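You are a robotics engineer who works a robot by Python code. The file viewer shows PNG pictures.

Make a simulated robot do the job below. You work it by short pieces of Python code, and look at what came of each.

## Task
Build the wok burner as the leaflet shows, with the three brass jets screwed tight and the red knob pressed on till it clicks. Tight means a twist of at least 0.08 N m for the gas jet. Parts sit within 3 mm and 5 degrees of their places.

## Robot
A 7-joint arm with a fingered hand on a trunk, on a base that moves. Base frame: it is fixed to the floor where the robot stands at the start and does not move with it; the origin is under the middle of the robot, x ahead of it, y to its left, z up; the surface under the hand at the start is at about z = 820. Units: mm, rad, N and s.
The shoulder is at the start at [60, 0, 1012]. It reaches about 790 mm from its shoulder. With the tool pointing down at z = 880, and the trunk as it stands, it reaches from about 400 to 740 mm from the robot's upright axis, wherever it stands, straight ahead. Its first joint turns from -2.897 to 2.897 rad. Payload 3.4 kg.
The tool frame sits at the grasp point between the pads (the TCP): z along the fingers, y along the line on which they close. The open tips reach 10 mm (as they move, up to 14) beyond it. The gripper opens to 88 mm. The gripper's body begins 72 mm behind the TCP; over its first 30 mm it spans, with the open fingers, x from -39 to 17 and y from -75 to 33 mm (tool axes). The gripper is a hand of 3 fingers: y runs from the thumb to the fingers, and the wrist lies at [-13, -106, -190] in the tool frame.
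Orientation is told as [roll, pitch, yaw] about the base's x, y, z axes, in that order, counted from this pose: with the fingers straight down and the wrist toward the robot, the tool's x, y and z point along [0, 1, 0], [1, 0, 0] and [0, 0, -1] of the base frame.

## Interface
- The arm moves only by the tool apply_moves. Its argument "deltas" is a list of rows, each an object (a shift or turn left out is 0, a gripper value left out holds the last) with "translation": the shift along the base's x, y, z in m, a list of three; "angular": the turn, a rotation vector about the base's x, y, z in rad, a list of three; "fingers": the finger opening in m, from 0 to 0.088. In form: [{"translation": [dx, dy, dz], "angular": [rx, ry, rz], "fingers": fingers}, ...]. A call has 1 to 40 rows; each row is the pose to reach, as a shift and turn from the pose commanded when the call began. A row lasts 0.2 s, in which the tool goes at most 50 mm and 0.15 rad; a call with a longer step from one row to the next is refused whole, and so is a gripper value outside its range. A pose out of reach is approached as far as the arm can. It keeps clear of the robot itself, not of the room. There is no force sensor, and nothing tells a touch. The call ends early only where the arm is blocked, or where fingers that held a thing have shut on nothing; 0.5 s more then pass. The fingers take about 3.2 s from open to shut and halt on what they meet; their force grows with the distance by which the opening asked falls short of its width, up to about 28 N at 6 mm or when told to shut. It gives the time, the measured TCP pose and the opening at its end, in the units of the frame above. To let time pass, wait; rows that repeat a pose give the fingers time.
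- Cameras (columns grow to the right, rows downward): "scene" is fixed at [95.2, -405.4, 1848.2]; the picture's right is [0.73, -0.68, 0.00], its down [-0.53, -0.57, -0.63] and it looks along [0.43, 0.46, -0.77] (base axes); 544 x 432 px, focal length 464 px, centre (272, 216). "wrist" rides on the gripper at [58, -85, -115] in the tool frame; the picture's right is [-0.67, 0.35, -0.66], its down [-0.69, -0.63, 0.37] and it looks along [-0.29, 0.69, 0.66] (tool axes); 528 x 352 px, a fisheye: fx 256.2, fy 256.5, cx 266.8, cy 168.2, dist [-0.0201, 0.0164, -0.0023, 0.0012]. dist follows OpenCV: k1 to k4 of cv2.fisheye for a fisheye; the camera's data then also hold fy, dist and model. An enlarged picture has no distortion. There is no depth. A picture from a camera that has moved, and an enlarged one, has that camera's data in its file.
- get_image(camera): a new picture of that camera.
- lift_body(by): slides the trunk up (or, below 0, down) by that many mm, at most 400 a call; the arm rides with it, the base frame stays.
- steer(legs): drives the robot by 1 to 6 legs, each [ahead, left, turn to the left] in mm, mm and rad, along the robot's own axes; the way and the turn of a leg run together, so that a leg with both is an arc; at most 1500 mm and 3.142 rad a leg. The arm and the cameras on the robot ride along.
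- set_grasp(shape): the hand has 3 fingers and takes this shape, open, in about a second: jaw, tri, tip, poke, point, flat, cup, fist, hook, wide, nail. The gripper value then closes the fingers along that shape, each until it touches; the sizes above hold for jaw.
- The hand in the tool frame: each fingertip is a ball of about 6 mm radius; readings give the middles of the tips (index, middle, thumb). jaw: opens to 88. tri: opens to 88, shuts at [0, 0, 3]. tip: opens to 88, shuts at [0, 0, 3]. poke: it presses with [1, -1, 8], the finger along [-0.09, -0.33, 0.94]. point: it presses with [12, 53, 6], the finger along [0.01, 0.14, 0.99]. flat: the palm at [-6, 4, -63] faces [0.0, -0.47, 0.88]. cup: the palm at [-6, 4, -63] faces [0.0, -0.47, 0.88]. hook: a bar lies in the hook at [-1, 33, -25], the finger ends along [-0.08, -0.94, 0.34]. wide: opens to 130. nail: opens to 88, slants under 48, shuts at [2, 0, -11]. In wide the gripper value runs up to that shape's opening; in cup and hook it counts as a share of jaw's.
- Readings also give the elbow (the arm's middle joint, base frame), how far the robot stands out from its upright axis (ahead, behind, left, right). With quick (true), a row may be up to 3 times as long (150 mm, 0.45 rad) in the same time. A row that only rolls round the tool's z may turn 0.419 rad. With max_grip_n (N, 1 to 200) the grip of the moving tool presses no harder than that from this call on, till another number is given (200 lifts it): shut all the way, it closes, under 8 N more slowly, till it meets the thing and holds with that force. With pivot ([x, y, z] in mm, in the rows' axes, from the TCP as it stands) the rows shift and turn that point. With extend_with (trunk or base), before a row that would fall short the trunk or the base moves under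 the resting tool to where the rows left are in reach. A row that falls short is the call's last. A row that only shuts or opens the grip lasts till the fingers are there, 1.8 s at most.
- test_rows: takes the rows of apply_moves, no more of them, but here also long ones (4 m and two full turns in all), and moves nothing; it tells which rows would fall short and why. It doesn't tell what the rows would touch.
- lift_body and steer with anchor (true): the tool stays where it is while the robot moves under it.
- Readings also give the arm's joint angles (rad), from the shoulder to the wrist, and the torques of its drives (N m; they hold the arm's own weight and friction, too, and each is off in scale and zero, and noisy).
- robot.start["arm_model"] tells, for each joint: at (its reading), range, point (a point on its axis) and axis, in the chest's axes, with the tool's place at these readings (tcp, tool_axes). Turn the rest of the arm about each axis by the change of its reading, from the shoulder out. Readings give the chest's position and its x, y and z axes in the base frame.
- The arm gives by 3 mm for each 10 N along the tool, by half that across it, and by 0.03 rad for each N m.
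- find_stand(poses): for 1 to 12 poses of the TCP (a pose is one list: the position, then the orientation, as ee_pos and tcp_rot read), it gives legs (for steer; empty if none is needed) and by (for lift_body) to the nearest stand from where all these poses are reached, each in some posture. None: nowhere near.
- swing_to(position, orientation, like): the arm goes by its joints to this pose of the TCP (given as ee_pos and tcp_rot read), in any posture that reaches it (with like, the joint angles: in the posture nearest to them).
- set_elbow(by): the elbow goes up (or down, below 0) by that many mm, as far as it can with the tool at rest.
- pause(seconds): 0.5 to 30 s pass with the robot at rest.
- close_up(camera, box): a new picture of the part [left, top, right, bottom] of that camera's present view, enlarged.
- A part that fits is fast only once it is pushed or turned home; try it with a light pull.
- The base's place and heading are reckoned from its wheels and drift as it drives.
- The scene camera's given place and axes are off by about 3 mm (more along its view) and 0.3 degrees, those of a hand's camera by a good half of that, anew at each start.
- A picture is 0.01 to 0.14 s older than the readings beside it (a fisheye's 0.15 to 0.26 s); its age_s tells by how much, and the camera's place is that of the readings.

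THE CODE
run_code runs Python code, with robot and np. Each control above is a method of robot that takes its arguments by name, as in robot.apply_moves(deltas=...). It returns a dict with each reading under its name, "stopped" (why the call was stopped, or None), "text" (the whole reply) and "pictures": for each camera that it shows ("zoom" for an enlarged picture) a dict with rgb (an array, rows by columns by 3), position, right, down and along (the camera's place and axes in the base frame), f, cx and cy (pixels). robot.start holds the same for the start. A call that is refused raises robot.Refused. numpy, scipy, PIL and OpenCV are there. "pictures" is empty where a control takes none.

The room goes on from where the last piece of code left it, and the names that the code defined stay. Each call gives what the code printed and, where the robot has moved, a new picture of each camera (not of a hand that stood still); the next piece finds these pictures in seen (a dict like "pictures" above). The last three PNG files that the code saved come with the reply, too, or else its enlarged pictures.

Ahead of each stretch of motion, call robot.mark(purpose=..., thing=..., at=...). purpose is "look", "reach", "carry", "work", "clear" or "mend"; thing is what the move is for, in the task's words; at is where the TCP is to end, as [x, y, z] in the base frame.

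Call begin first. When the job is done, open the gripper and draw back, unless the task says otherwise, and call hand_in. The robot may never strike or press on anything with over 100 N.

Request:
begin()

```text
The code runs in /workdir/runs/start0.
time_s: 0.0
ee_pos: [490.5, -133.7, 1141.5]
tcp_rot: [-0.001, 0.002, 0.001]
gripper_width: 87.9
shape: jaw
fingertips: [[4.5, 49.1, 2.0], [-9.4, 50.9, 2.4], [0.7, -50.2, 0.9]]
joint angles: [0.162, 0.059, -0.278, 1.428, 0.309, 1.077, -0.499]
joint torques: [0.04, -8.03, -0.82, -5.19, 0.19, -0.28, 0.11]
elbow: [106.0, -18.5, 1269.0]
trunk travel left (down, up): [-485.0, 105.0]
robot x, y, heading: [-0.9, -2.0, 0.001]
stands out: [553.0, 245.0, 240.0, 236.0]
chest position: [-1.3, 0.0, 1012.5]
chest axes: [[1.0, 0.0, 0.0004], [0.0, 1.0, -0.0003], [-0.0004, 0.0003, 1.0]]
at 0 s; pictures: scene, wrist
```

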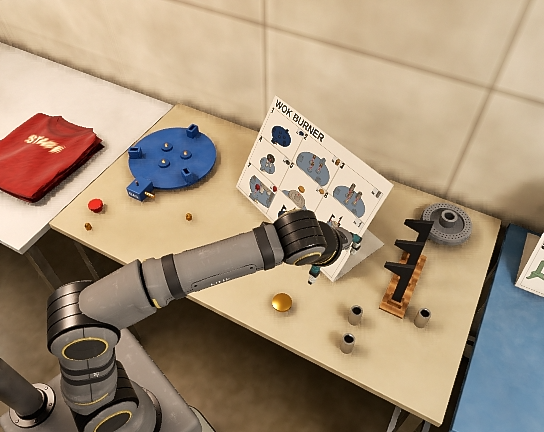

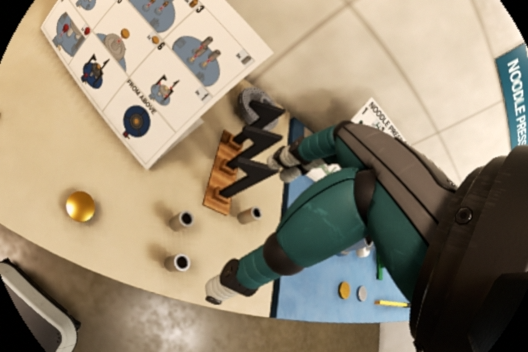

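```python
from PIL import Image
import cv2
print(robot.start.keys())
print(robot.start['arm_model'])
def save(p,name): Image.fromarray(np.asarray(p['rgb']).astype(np.uint8)).save(name)
r=robot.close_up(camera='scene',box=[230,90,400,240]); save(r['pictures']['zoom'],'a.png'); print(r['text'], r['pictures']['zoom']['rgb'].shape)
r=robot.close_up(camera='wrist',box=[30,0,280,180]); save(r['pictures']['zoom'],'b.png')
r=robot.close_up(camera='scene',box=[70,110,230,240]); save(r['pictures']['zoom'],'c.png')
```

```text
dict_keys(['stopped', 'text', 'time_s', 'ee_pos', 'tcp_rot', 'gripper_width', 'shape', 'fingertips', 'joint angles', 'joint torques', 'elbow', 'trunk travel left (down, up)', 'robot x, y, heading', 'stands out', 'chest position', 'chest axes', 'pictures', 'arm_model'])
{'at': [0.16179, 0.05847, -0.27768, 1.42768, 0.30962, 1.07722, -0.49986], 'range': [[-2.86234, 2.86234], [-1.46608, 2.05949], [-2.56563, 2.56563], [0.03491, 2.56563], [-2.86234, 2.86234], [-2.00713, 2.00713], [-3.00197, 3.00197]], 'point': [[60.3, -0.3, -153.2], [60.4, -0.4, 0.3], [64.9, -1.1, 78.3], [106.5, -17.5, 258.3], [193.7, -57.7, 301.0], [384.3, -146.9, 319.2], [426.4, -146.9, 263.3]], 'axis': [[-0.0004, 0.0003, -1.0], [0.1611, 0.9869, 0.0003], [0.0581, -0.0098, 0.9983], [0.425, 0.9051, -0.0159], [0.9024, -0.4222, 0.0862], [0.3831, 0.8775, 0.2885], [0.6014, 0.0001, -0.799]], 'slides': [False, False, False, False, False, False, False], 'tcp': [490.1, -134.1, 129.3], 'tool_axes': [[0.0001, 1.0, 0.0002], [1.0, -0.0001, -0.0005], [-0.0005, 0.0002, -1.0]]}
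2.88 times; it has an f, cx and cy of its own (432, 544, 3)
at 0 s; pictures: a.png, b.png, c.png
```

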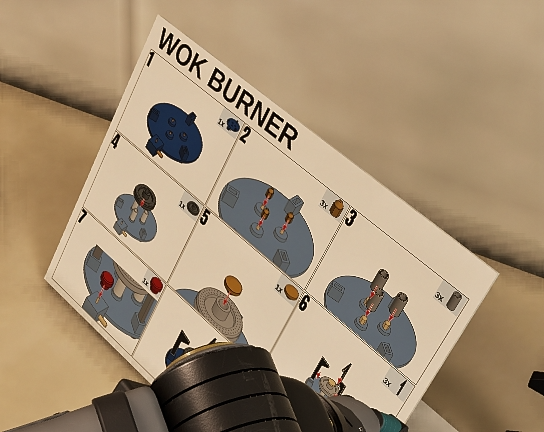

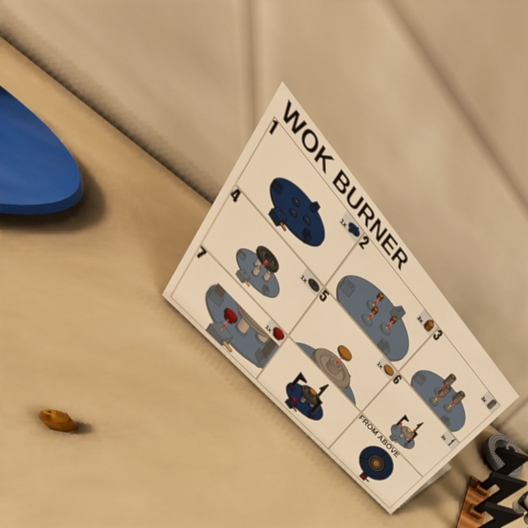

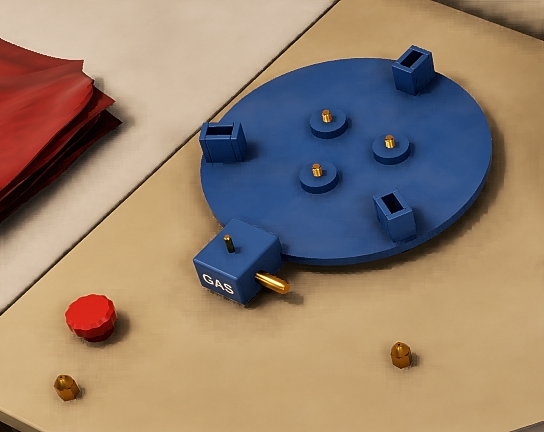

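```python
def zoom(cam,box,name=None,scale=2):
    r=robot.close_up(camera=cam,box=box); p=r['pictures']['zoom']
    if name:
        im=Image.fromarray(np.asarray(p['rgb']).astype(np.uint8))
        im=im.resize((int(im.width*scale),int(im.height*scale)),Image.LANCZOS); im.save(name)
    return p
z=zoom('scene',[262,115,342,185],'a.png')
z=zoom('scene',[305,155,390,225],'b.png')
z=zoom('scene',[236,150,321,220],'c.png')
print({k:v for k,v in z.items() if k!='rgb'})
```

```text
{'position': array([  95.2, -405.4, 1848.2]), 'right': array([ 0.7313, -0.6821,  0.    ]), 'down': array([-0.5286, -0.5666, -0.6321]), 'along': array([ 0.4312,  0.4622, -0.7749]), 'f': 2864.7, 'cx': 231.9, 'cy': 407.3, 'age_s': 0.113}
at 0 s; pictures: a.png, b.png, c.png
```

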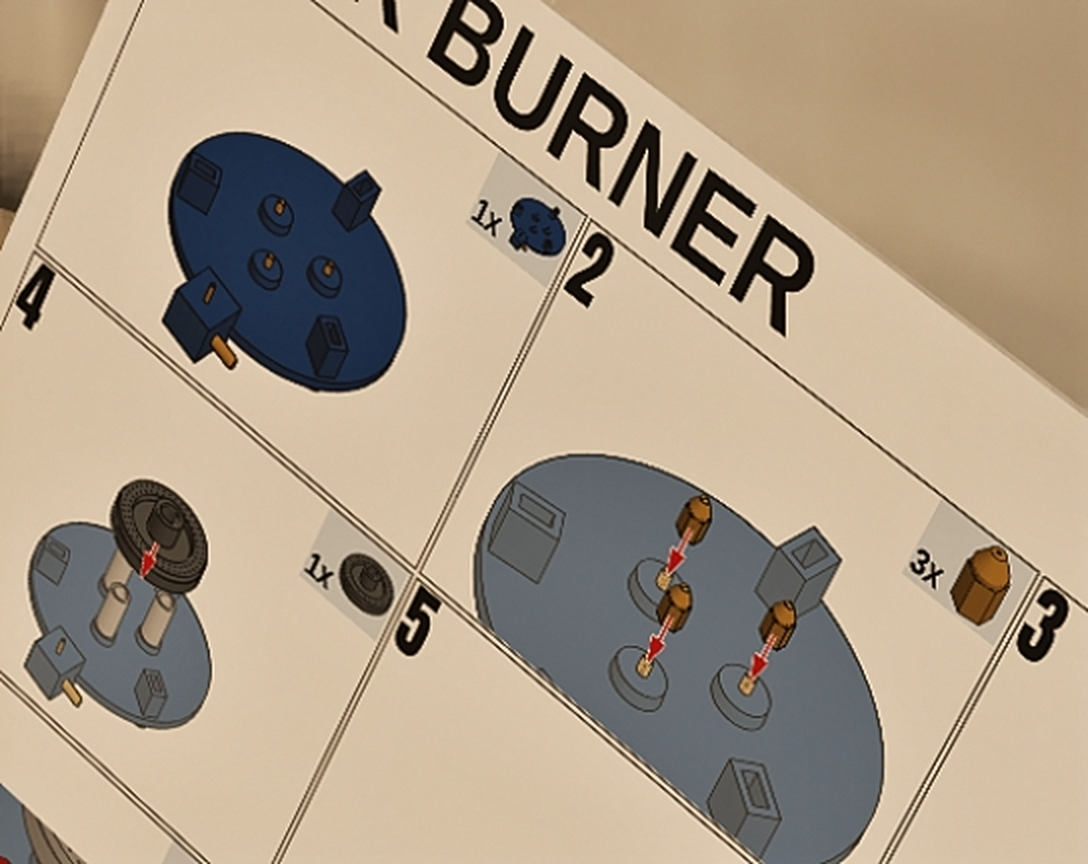

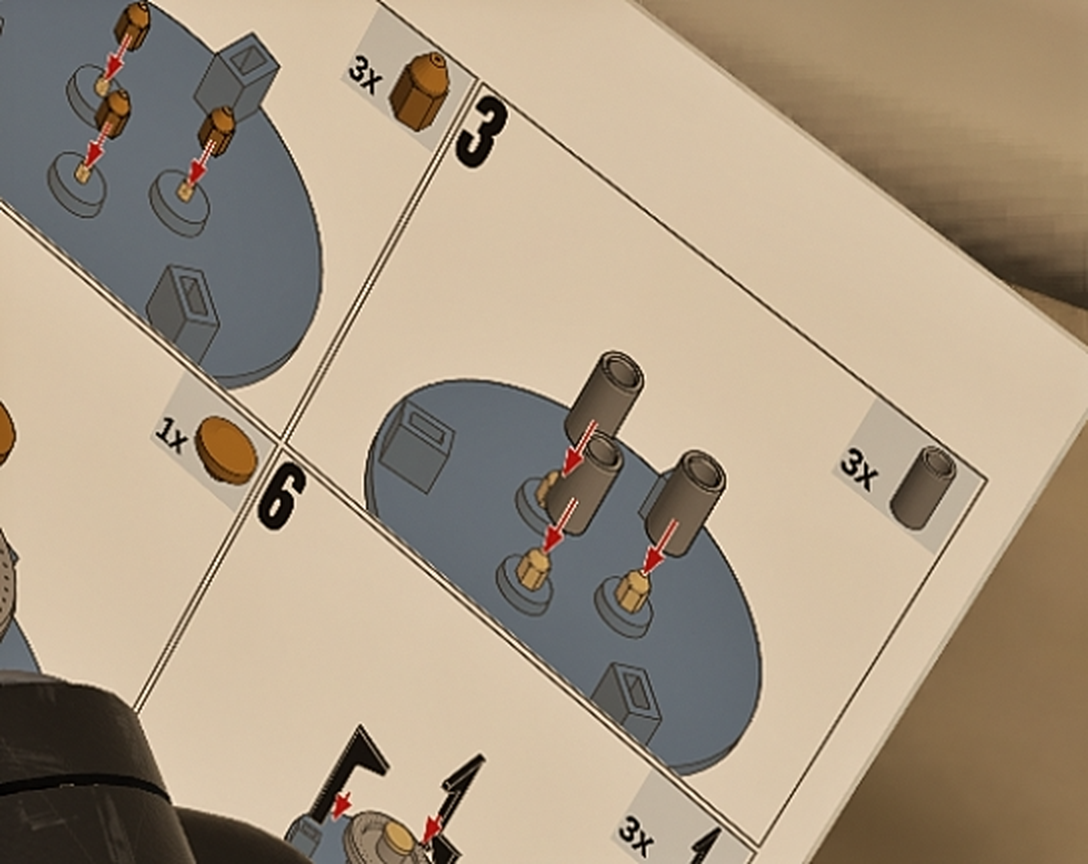

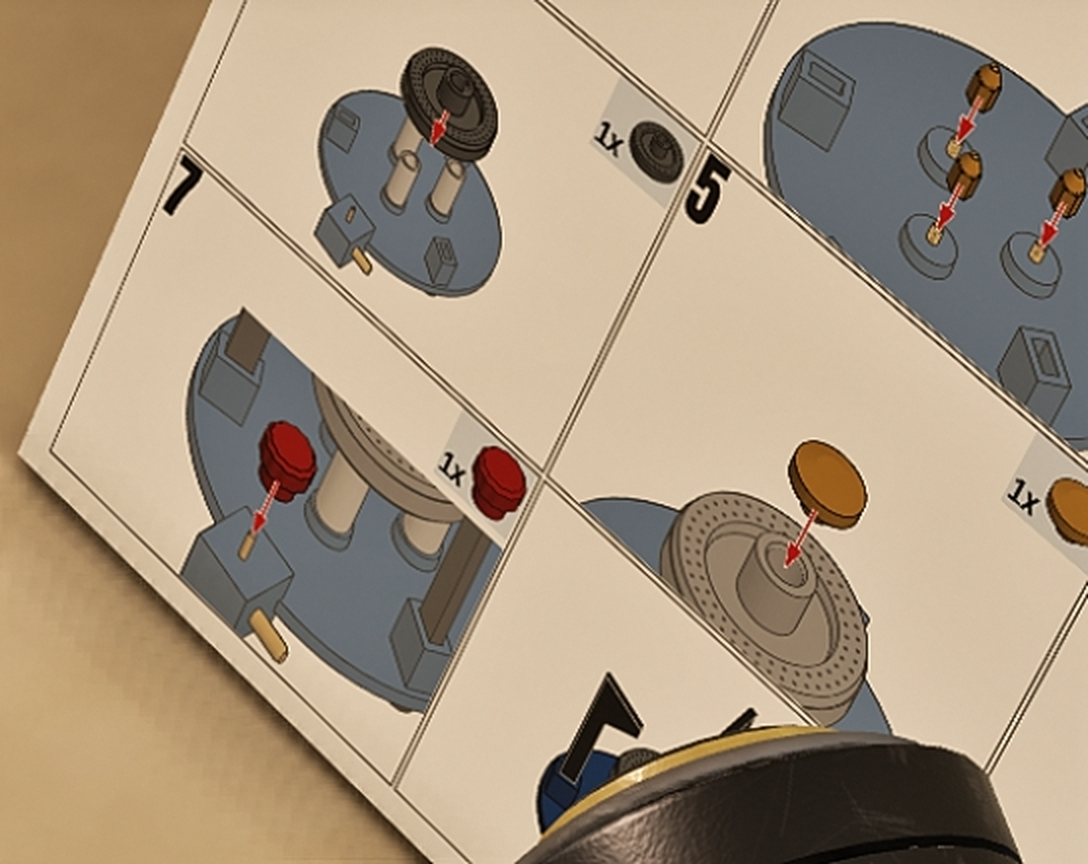

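```python
z=zoom('wrist',[70,45,130,100],'a.png')
z=zoom('wrist',[115,65,190,145],'b.png')
z=zoom('scene',[370,195,480,320],'c.png')
```

```text
at 0 s; pictures: a.png, b.png, c.png
```

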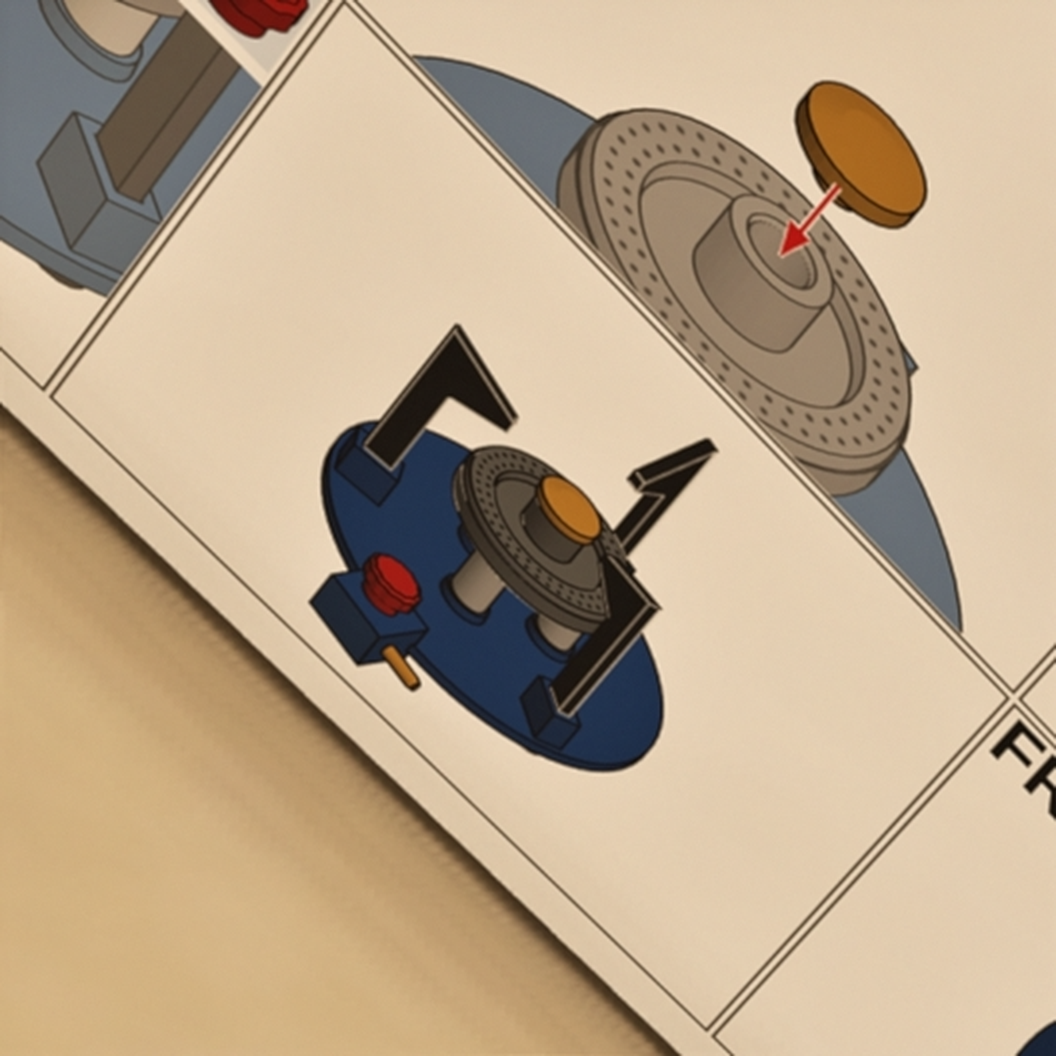

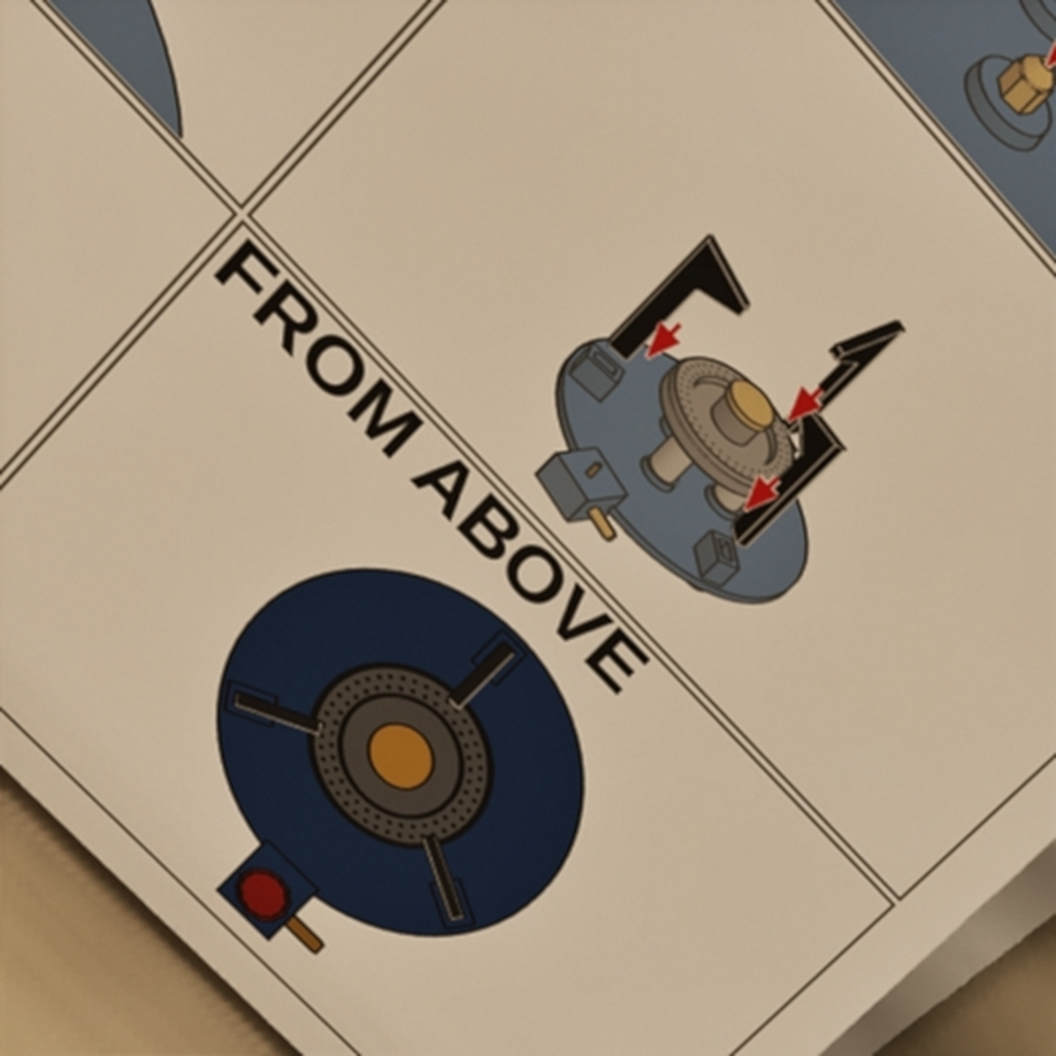

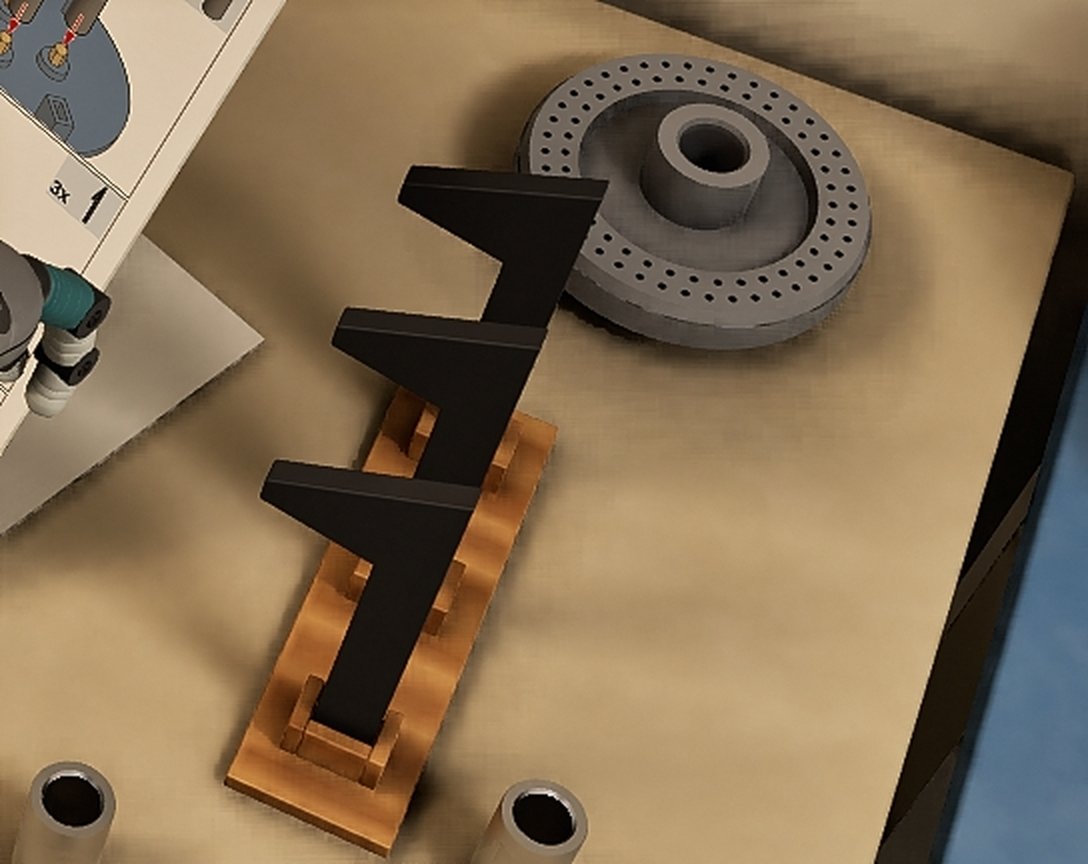

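```python
z=zoom('wrist',[185,80,305,230],'a.png')
z=zoom('wrist',[50,170,200,290],'b.png')
z=zoom('scene',[260,280,440,365],'c.png')
```

```text
at 0 s; pictures: a.png, b.png, c.png
```

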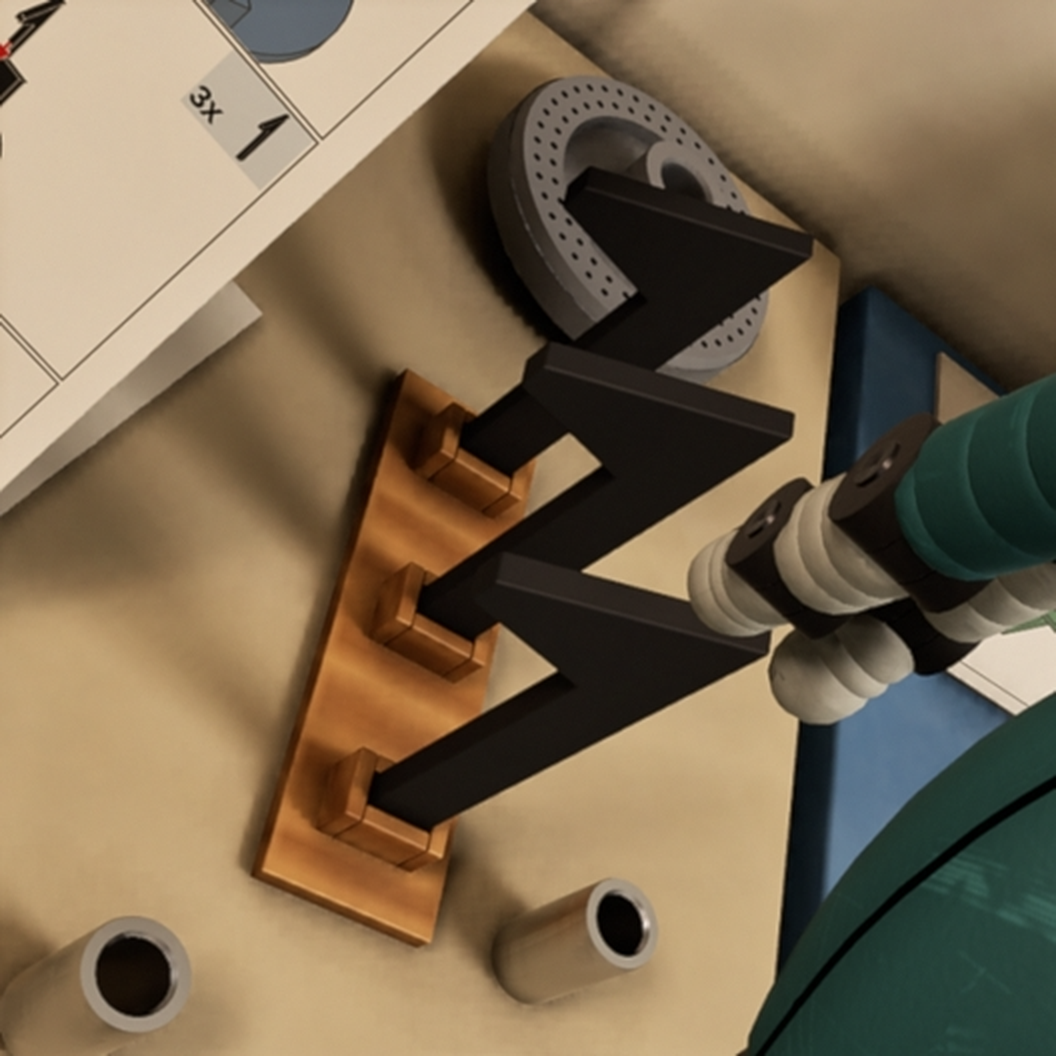

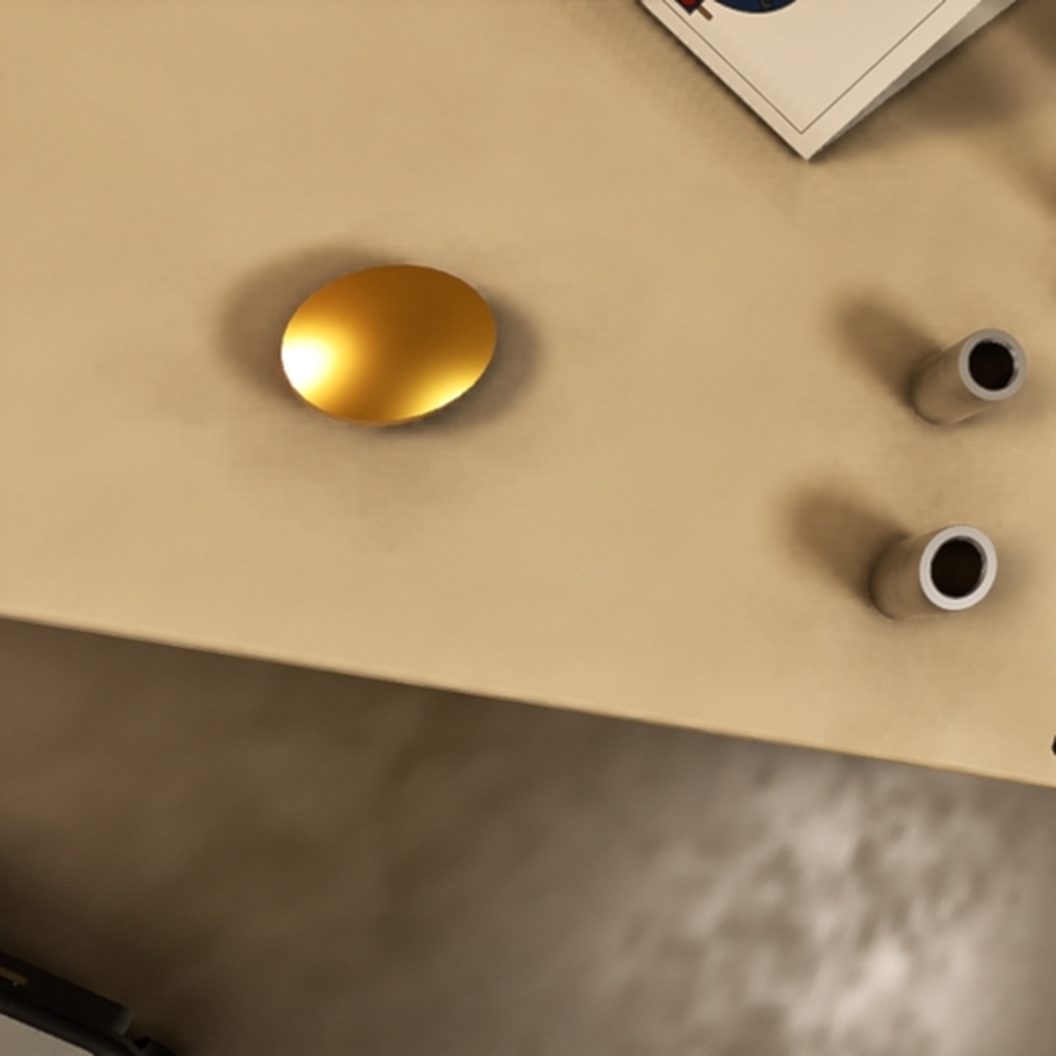

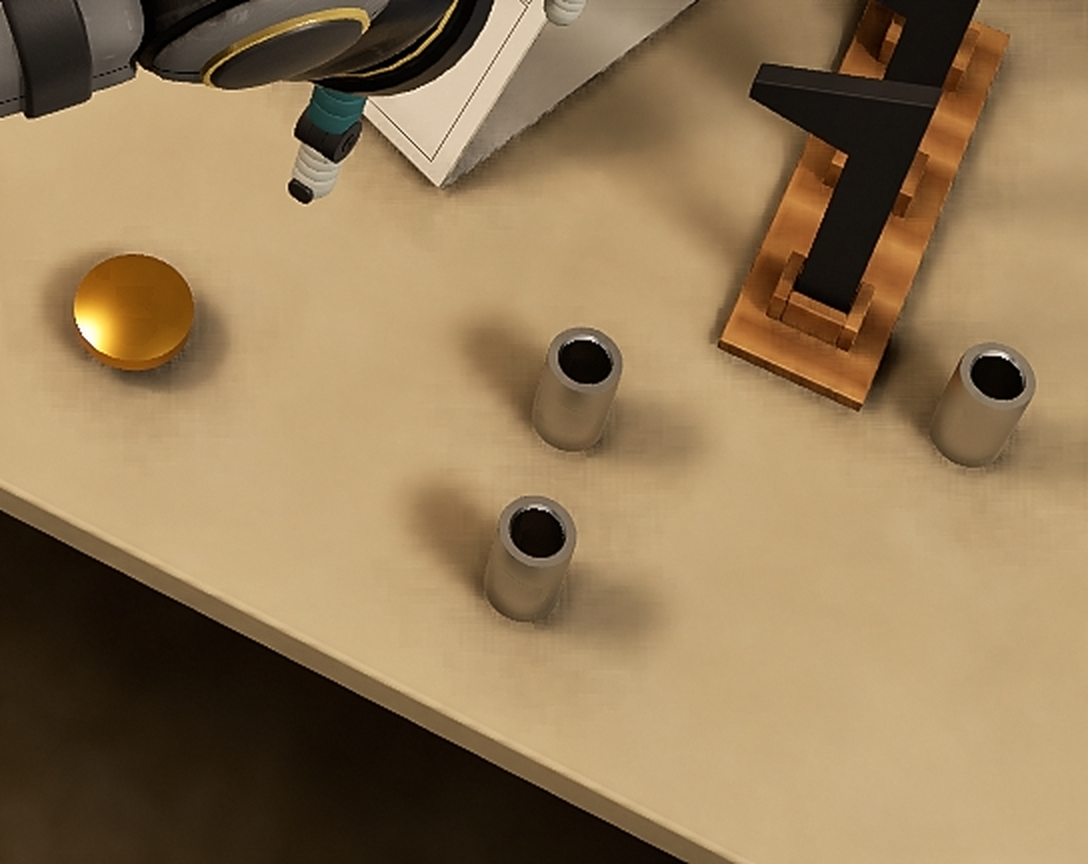

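```python
from scipy.spatial.transform import Rotation as Rot
from scipy.optimize import least_squares
np.set_printoptions(precision=2,suppress=True,linewidth=150)
def cam_R(p): return np.array([p['right'],p['down'],p['along']],float).T
def ray(p,u,v):
    if p.get('dist') is not None and 'fy' in p:
        K=np.array([[p['f'],0,p['cx']],[0,p['fy'],p['cy']],[0,0,1.]])
        x=(u-p['cx'])/p['f']; y=(v-p['cy'])/p['fy']; td=np.hypot(x,y); k=p['dist']; t=td
        for _ in range(20): t=td/(1+k[0]*t**2+k[1]*t**4+k[2]*t**6+k[3]*t**8)
        d=np.array([x/td*np.sin(t),y/td*np.sin(t),np.cos(t)])
    else:
        d=np.array([(u-p['cx'])/p['f'],(v-p['cy'])/p['f'],1.])
    d=cam_R(p)@d
    return np.array(p['position'],float),d/np.linalg.norm(d)
def onz(p,u,v,z):
    o,d=ray(p,u,v); return o+d*(z-o[2])/d[2]
def proj(p,X):
    X=np.asarray(X,float); c=(X-np.array(p['position']))@cam_R(p)
    if p.get('dist') is not None and 'fy' in p:
        r=np.hypot(c[...,0],c[...,1]); t=np.arctan2(r,c[...,2]); k=p['dist']
        td=t*(1+k[0]*t**2+k[1]*t**4+k[2]*t**6+k[3]*t**8)
        return np.stack([p['cx']+p['f']*td*c[...,0]/r,p['cy']+p['fy']*td*c[...,1]/r],-1)
    return np.stack([p['cx']+p['f']*c[...,0]/c[...,2],p['cy']+p['f']*c[...,1]/c[...,2]],-1)
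def tri(rays):
    A=np.zeros((3,3));b=np.zeros(3)
    for o,d in rays:
        M=np.eye(3)-np.outer(d,d);A+=M;b+=M@o
    X=np.linalg.solve(A,b)
    return X,[np.linalg.norm((np.eye(3)-np.outer(d,d))@(X-o)) for o,d in rays]
S0=robot.start['pictures']['scene'];W0=robot.start['pictures']['wrist']
print({k:v for k,v in W0.items() if k!='rgb'});print({k:v for k,v in S0.items() if k!='rgb'})
for n,(u,v) in dict(jetA=(88,228),jetB=(188,218),knob=(96,210),cap=(281,305),t1=(355,319),t2=(347,348),t3=(421,322),base=(172,162),ring=(445,228),c1=(50,225),c2=(176,103),c3=(501,220),c4=(442,424),lf1=(236,186),lf2=(333,281),lf3=(383,244)).items():
    X=onz(S0,u,v,820); print(n,X,proj(W0,X))
print(onz(W0,0,115,820))
def zat(cam,X,half,name=None,scale=2,ref=None):
    p=ref if ref is not None else robot.get_image(camera=cam)['pictures'][cam]
    u,v=proj(p,X); H,Wd=p['rgb'].shape[:2]
    hy=half*(H/Wd if cam=='scene' else 1)
    return zoom(cam,[max(0,u-half),max(0,v-hy),min(Wd,u+half),min(H,v+hy)],name,scale)
zb=zoom('scene',[126,120,217,205],'a.png')
zj=zoom('scene',[66,180,157,250],'b.png')
zw=zoom('wrist',[0,70,70,160],'c.png')
```

```text
{'position': array([ 404.5,  -74.6, 1254.4]), 'right': array([ 0.35, -0.67,  0.66]), 'down': array([-0.63, -0.69, -0.36]), 'along': array([ 0.69, -0.29, -0.66]), 'f': 256.2, 'cx': 266.8, 'cy': 168.2, 'fy': 256.5, 'dist': array([-0.02,  0.02, -0.  ,  0.  ]), 'model': 'fisheye', 'age_s': 0.238}
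{'position': array([  95.2, -405.4, 1848.2]), 'right': array([ 0.73, -0.68,  0.  ]), 'down': array([-0.53, -0.57, -0.63]), 'along': array([ 0.43,  0.46, -0.77]), 'f': 464.2, 'cx': 272.0, 'cy': 216.0, 'age_s': 0.113}
jetA [261.09 527.53 820.  ] [-142.3    77.11]
jetB [487.36 365.71 820.  ] [-27.36  63.59]
knob [310.79 571.05 820.  ] [-124.88   50.38]
cap [489.95 -14.88 820.  ] [ 81.99 208.08]
t1 [ 594.8  -164.38  820.  ] [180.5  222.71]
t2 [ 524.99 -199.82  820.  ] [175.88 264.39]
t3 [ 705.06 -278.03  820.  ] [246.63 217.74]
base [586.53 584.22 820.  ] [-17.51  -7.08]
ring [ 991.94 -154.15  820.  ] [257.26 113.02]
c1 [188.22 610.09 820.  ] [-178.65   72.95]
c2 [771.76 821.75 820.  ] [ 17.69 -58.33]
c3 [1132.71 -246.2   820.  ] [291.72 113.64]
c4 [ 544.29 -445.71  820.  ] [272.26 317.56]
lf1 [667.6 367.4 820. ] [43.51 26.37]
lf2 [634.99 -56.21 820.  ] [150.14 168.55]
lf3 [821.35 -70.37 820.  ] [205.25 122.  ]
[481.19 217.87 820.  ]
at 0 s; pictures: a.png, b.png, c.png
```

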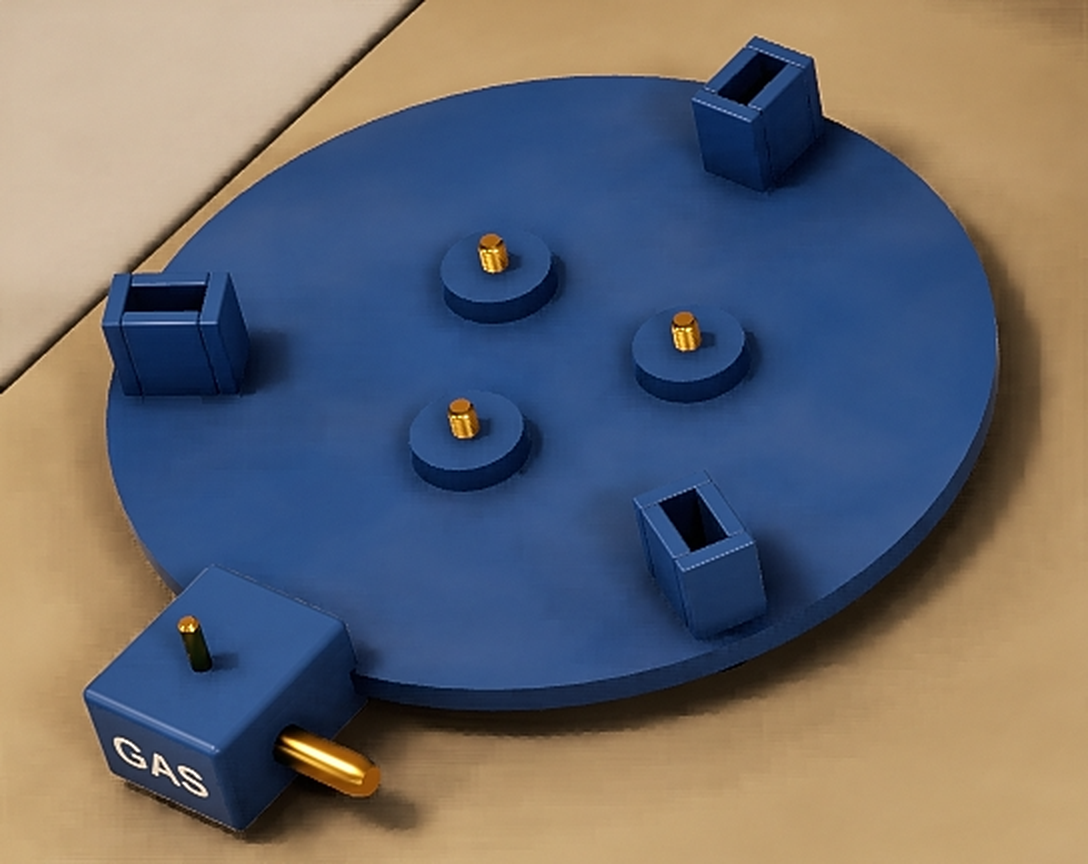

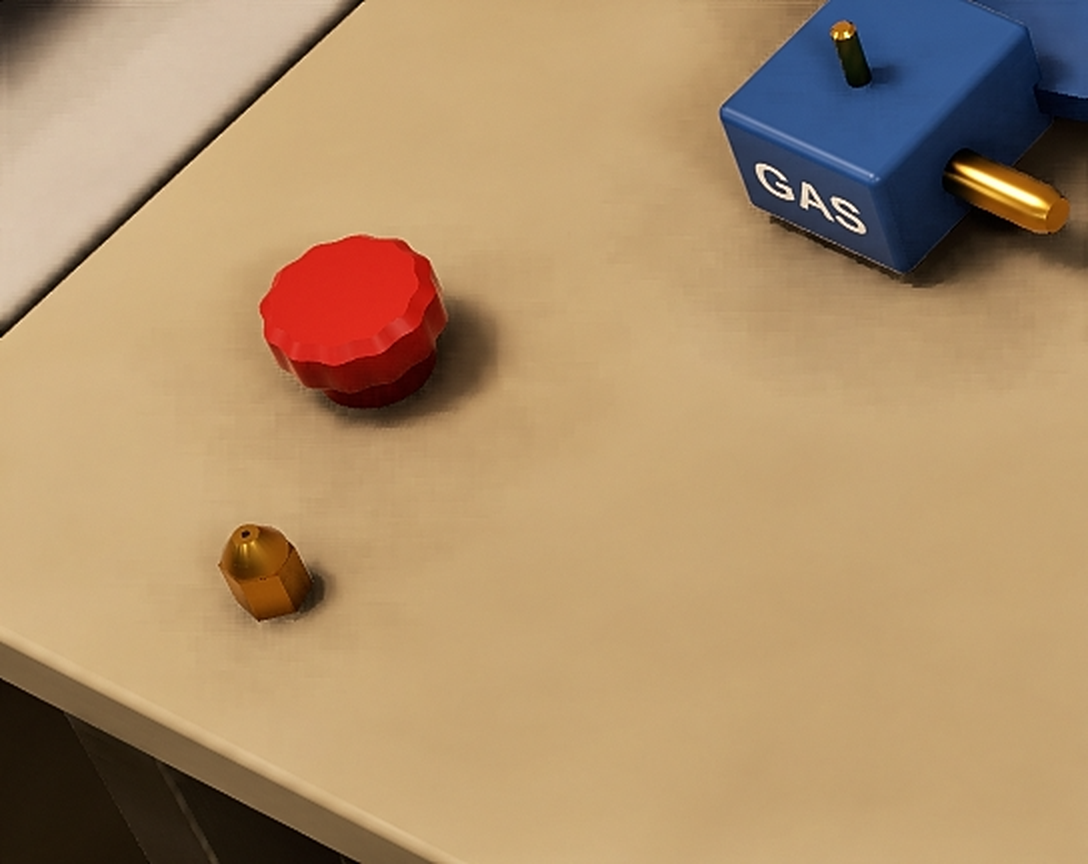

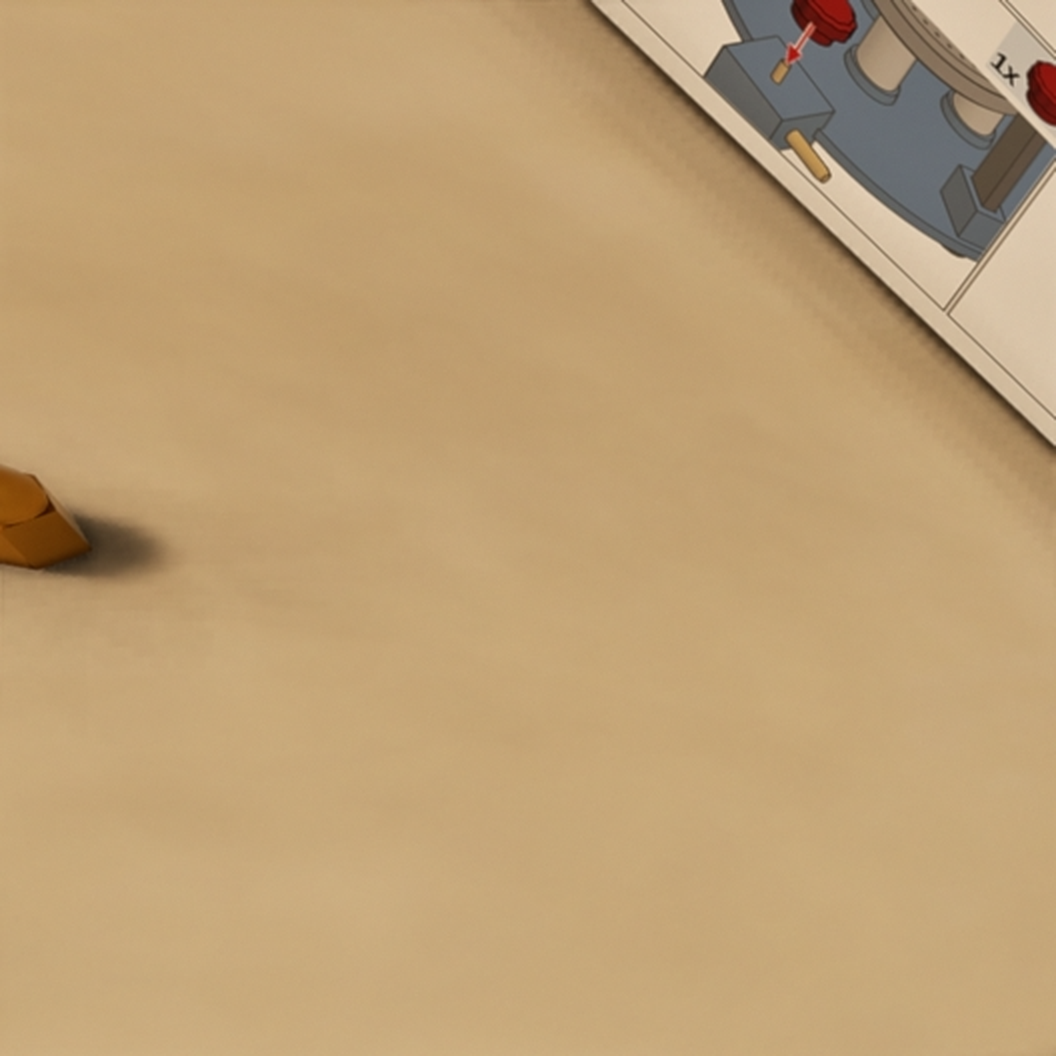

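```python
z1=zoom('scene',[0,216,272,432],'a.png')
z2=zoom('wrist',[0,230,160,352],'b.png')
z3=zoom('wrist',[190,100,370,320],'c.png')
```

```text
at 0 s; pictures: a.png, b.png, c.png
```

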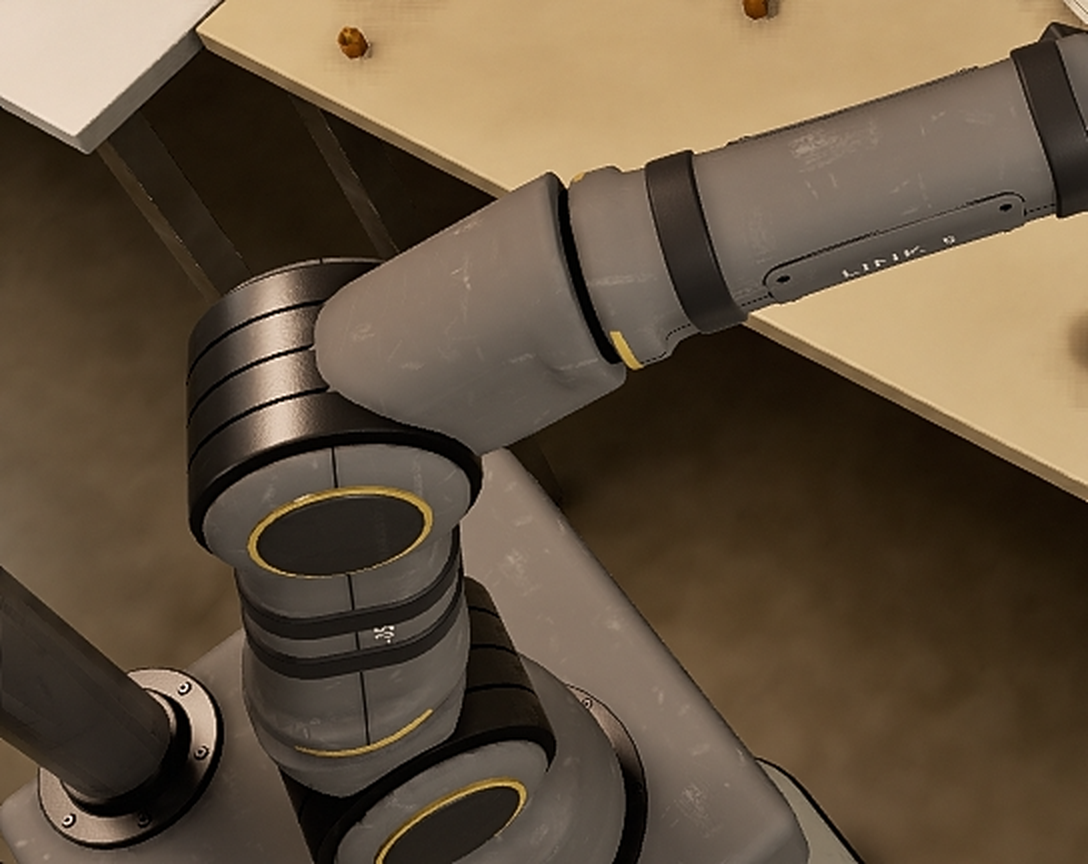

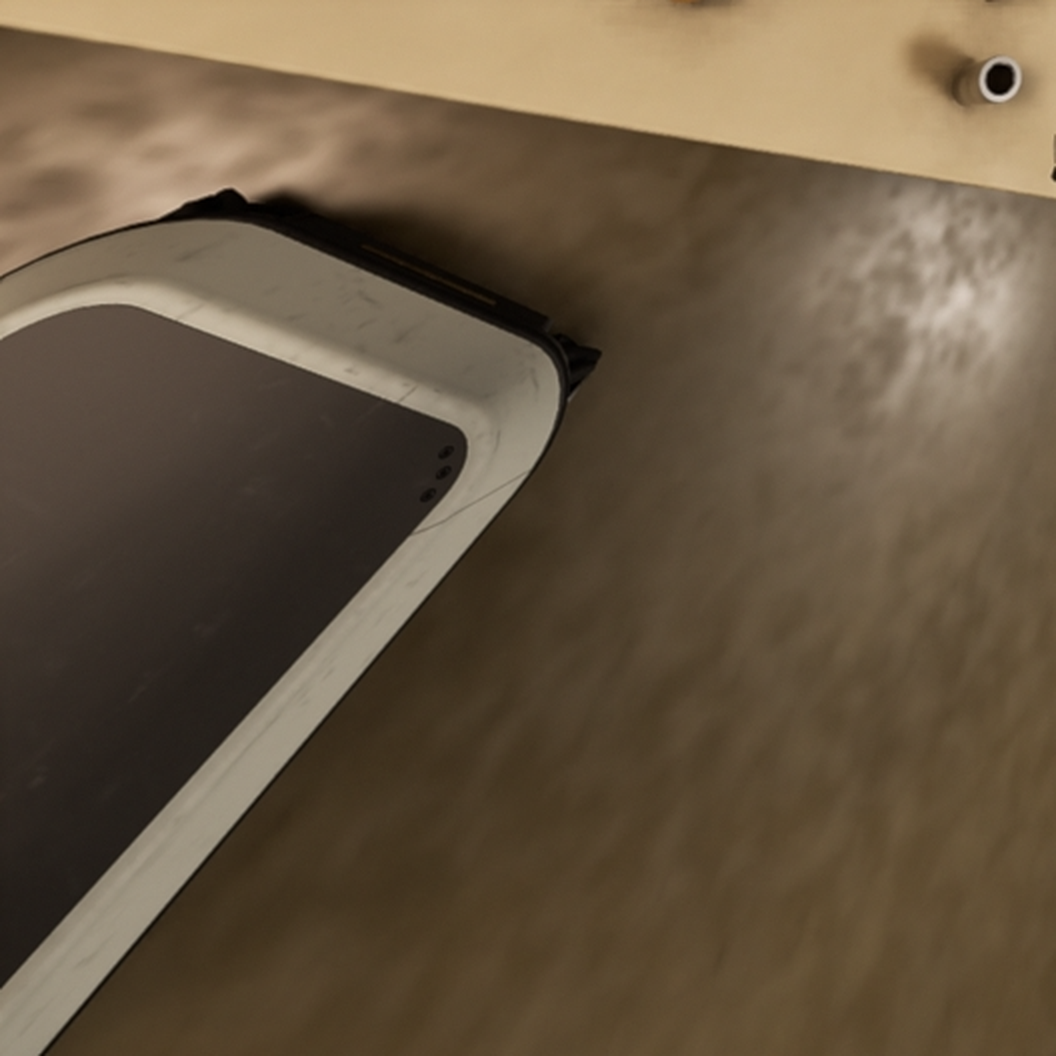

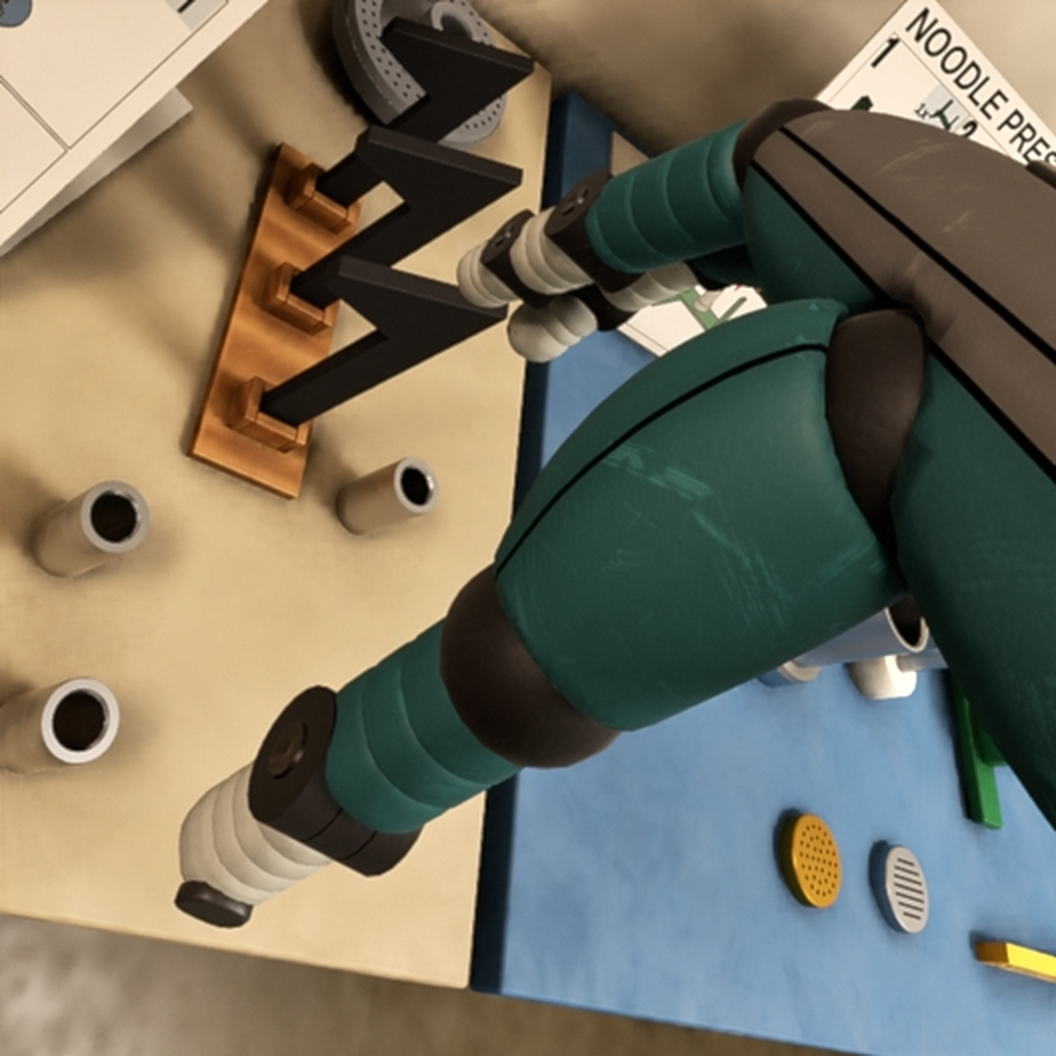

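```python
sA=zoom('scene',[370,195,480,320]); wA=zoom('wrist',[185,80,305,230]); wB=zoom('wrist',[50,170,200,290]); sB=zoom('scene',[260,280,440,365])
def r2(p,u,v): return ray(p,u/2,v/2)
def o2(p,u,v,z): return onz(p,u/2,v/2,z)
pairs={'rack FL top':[(sA,224,777),(wA,252,872)],'rack FR top':[(sA,388,848),(wA,432,940)],
'sup1 tip top far':[(sA,274,461),(wA,503,553)],'sup1 heel top far':[(sA,481,486),(wA,771,630)],
'sup2 tip top far':[(sA,345,308),(wA,550,342)],'sup2 heel top far':[(sA,548,328),(wA,794,413)],
'sup3 tip top far':[(sA,412,166),(wA,590,167)],'sup3 heel top far':[(sA,609,181),(wA,812,236)],
'leaf back corner':[(sA,264,340),(wA,262,314)],'table corner':[(sA,1074,173),(wA,840,259)],
't3 top':[(sA,545,818),(wA,622,924)],'t1 top':[(sB,585,359),(wB,992,364)],'t2 top':[(sB,537,531),(wB,958,568)],
'leaf front':[(sB,441,187),(wB,808,160)],'cap':[(sB,134,308),(wB,389,342)],'hub':[(sA,713,145),(wA,684,182)]}
for k,v in pairs.items():
    X,e=tri([r2(*a) for a in v]); print(k,X,np.round(e,2))
for pt in [(500,447),(790,820)]: print('chest',o2(z1,*pt,859))
for pt in [(230,190),(600,355)]: print('wheel',o2(z2,*pt,60))
print('leg',o2(z1,560,500,0),o2(z1,320,110,760))
print('white table corner',o2(z1,78,135,820), 'corner',o2(z1,198,32,820))
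print('leaflet top', tri([ray(S0,393,185),ray(W0,273,54)]))
Image.new('RGB',(8,8)).save('a.png')
```

```text
rack FL top [ 664.5  -181.98  809.94] [2.11 2.11]
rack FR top [ 682.74 -240.12  816.25] [0.88 0.88]
sup1 tip top far [ 690.38 -150.82  955.56] [0.5 0.5]
sup1 heel top far [ 709.09 -211.23  986.83] [1.48 1.48]
sup2 tip top far [ 759.43 -127.66  954.86] [0.05 0.05]
sup2 heel top far [ 779.22 -188.2   985.4 ] [0.16 0.16]
sup3 tip top far [ 828.24 -104.86  954.53] [0.29 0.29]
sup3 heel top far [ 847.81 -165.22  984.65] [0.36 0.36]
leaf back corner [835.92 -68.11 802.41] [0.37 0.37]
table corner [1149.83 -244.99  804.76] [0.34 0.34]
t3 top [ 706.85 -276.52  857.79] [1.16 1.16]
t1 top [ 594.15 -161.72  857.76] [2.02 2.02]
t2 top [ 524.83 -196.27  861.19] [2.14 2.14]
leaf front [636.85 -54.02 807.14] [2.32 2.32]
cap [489.22 -14.68 835.3 ] [3.29 3.29]
hub [1002.61 -147.54  860.44] [1.28 1.28]
chest [172.41 172.71 859.  ]
chest [ 170.65 -103.73  859.  ]
wheel [233.39 198.48  60.  ]
wheel [ 231.95 -202.73   60.  ]
leg [253.41 579.38   0.  ] [225.69 546.72 760.  ]
white table corner [ 88.91 586.69 820.  ] corner [188.84 614.41 820.  ]
leaflet top (array([ 788.64,  -65.22, 1075.18]), [np.float64(0.1901683675831081), np.float64(0.1901683675829708)])
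at 0 s; pictures: a.png
```

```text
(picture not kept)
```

```python
z2=zoom('wrist',[0,120,260,352],'a.png')
print({k:v for k,v in z2.items() if k!='rgb'})
for X in [(170,0,860),(170,0,700),(0,0,300),(100,0,300),(170,-120,900)]: print(X,proj(z2,X)*2)
for zz in (859,900,936): print(zz,o2(z1,130,755,zz),o2(z1,648,790,zz),o2(z1,500,447,zz),o2(z1,790,820,zz),o2(z1,0,810,zz))
```

```text
{'position': array([ 404.5,  -74.6, 1254.4]), 'right': array([ 0.35, -0.67,  0.66]), 'down': array([-0.63, -0.69, -0.36]), 'along': array([ 0.69, -0.29, -0.66]), 'f': 214.4, 'cx': 459.6, 'cy': 68.0, 'age_s': 0.238}
(170, 0, 860) [-1274.89  1486.5 ]
(170, 0, 700) [-248.42  839.86]
(0, 0, 300) [-148.91  856.92]
(100, 0, 300) [ 75.19 663.1 ]
(170, -120, 900) [-526.13 1703.96]
859 [-59.18 154.17 859.  ] [126.48 -42.67 859.  ] [172.41 172.71 859.  ] [ 170.65 -103.73  859.  ] [-119.37  173.36  859.  ]
900 [-52.78 130.98 900.  ] [125.18 -57.7  900.  ] [169.21 148.75 900.  ] [ 167.52 -116.23  900.  ] [-110.48  149.37  900.  ]
936 [-47.16 110.61 936.  ] [124.04 -70.9  936.  ] [166.4  127.71 936.  ] [ 164.77 -127.21  936.  ] [-102.67  128.31  936.  ]
at 0 s; pictures: a.png
```

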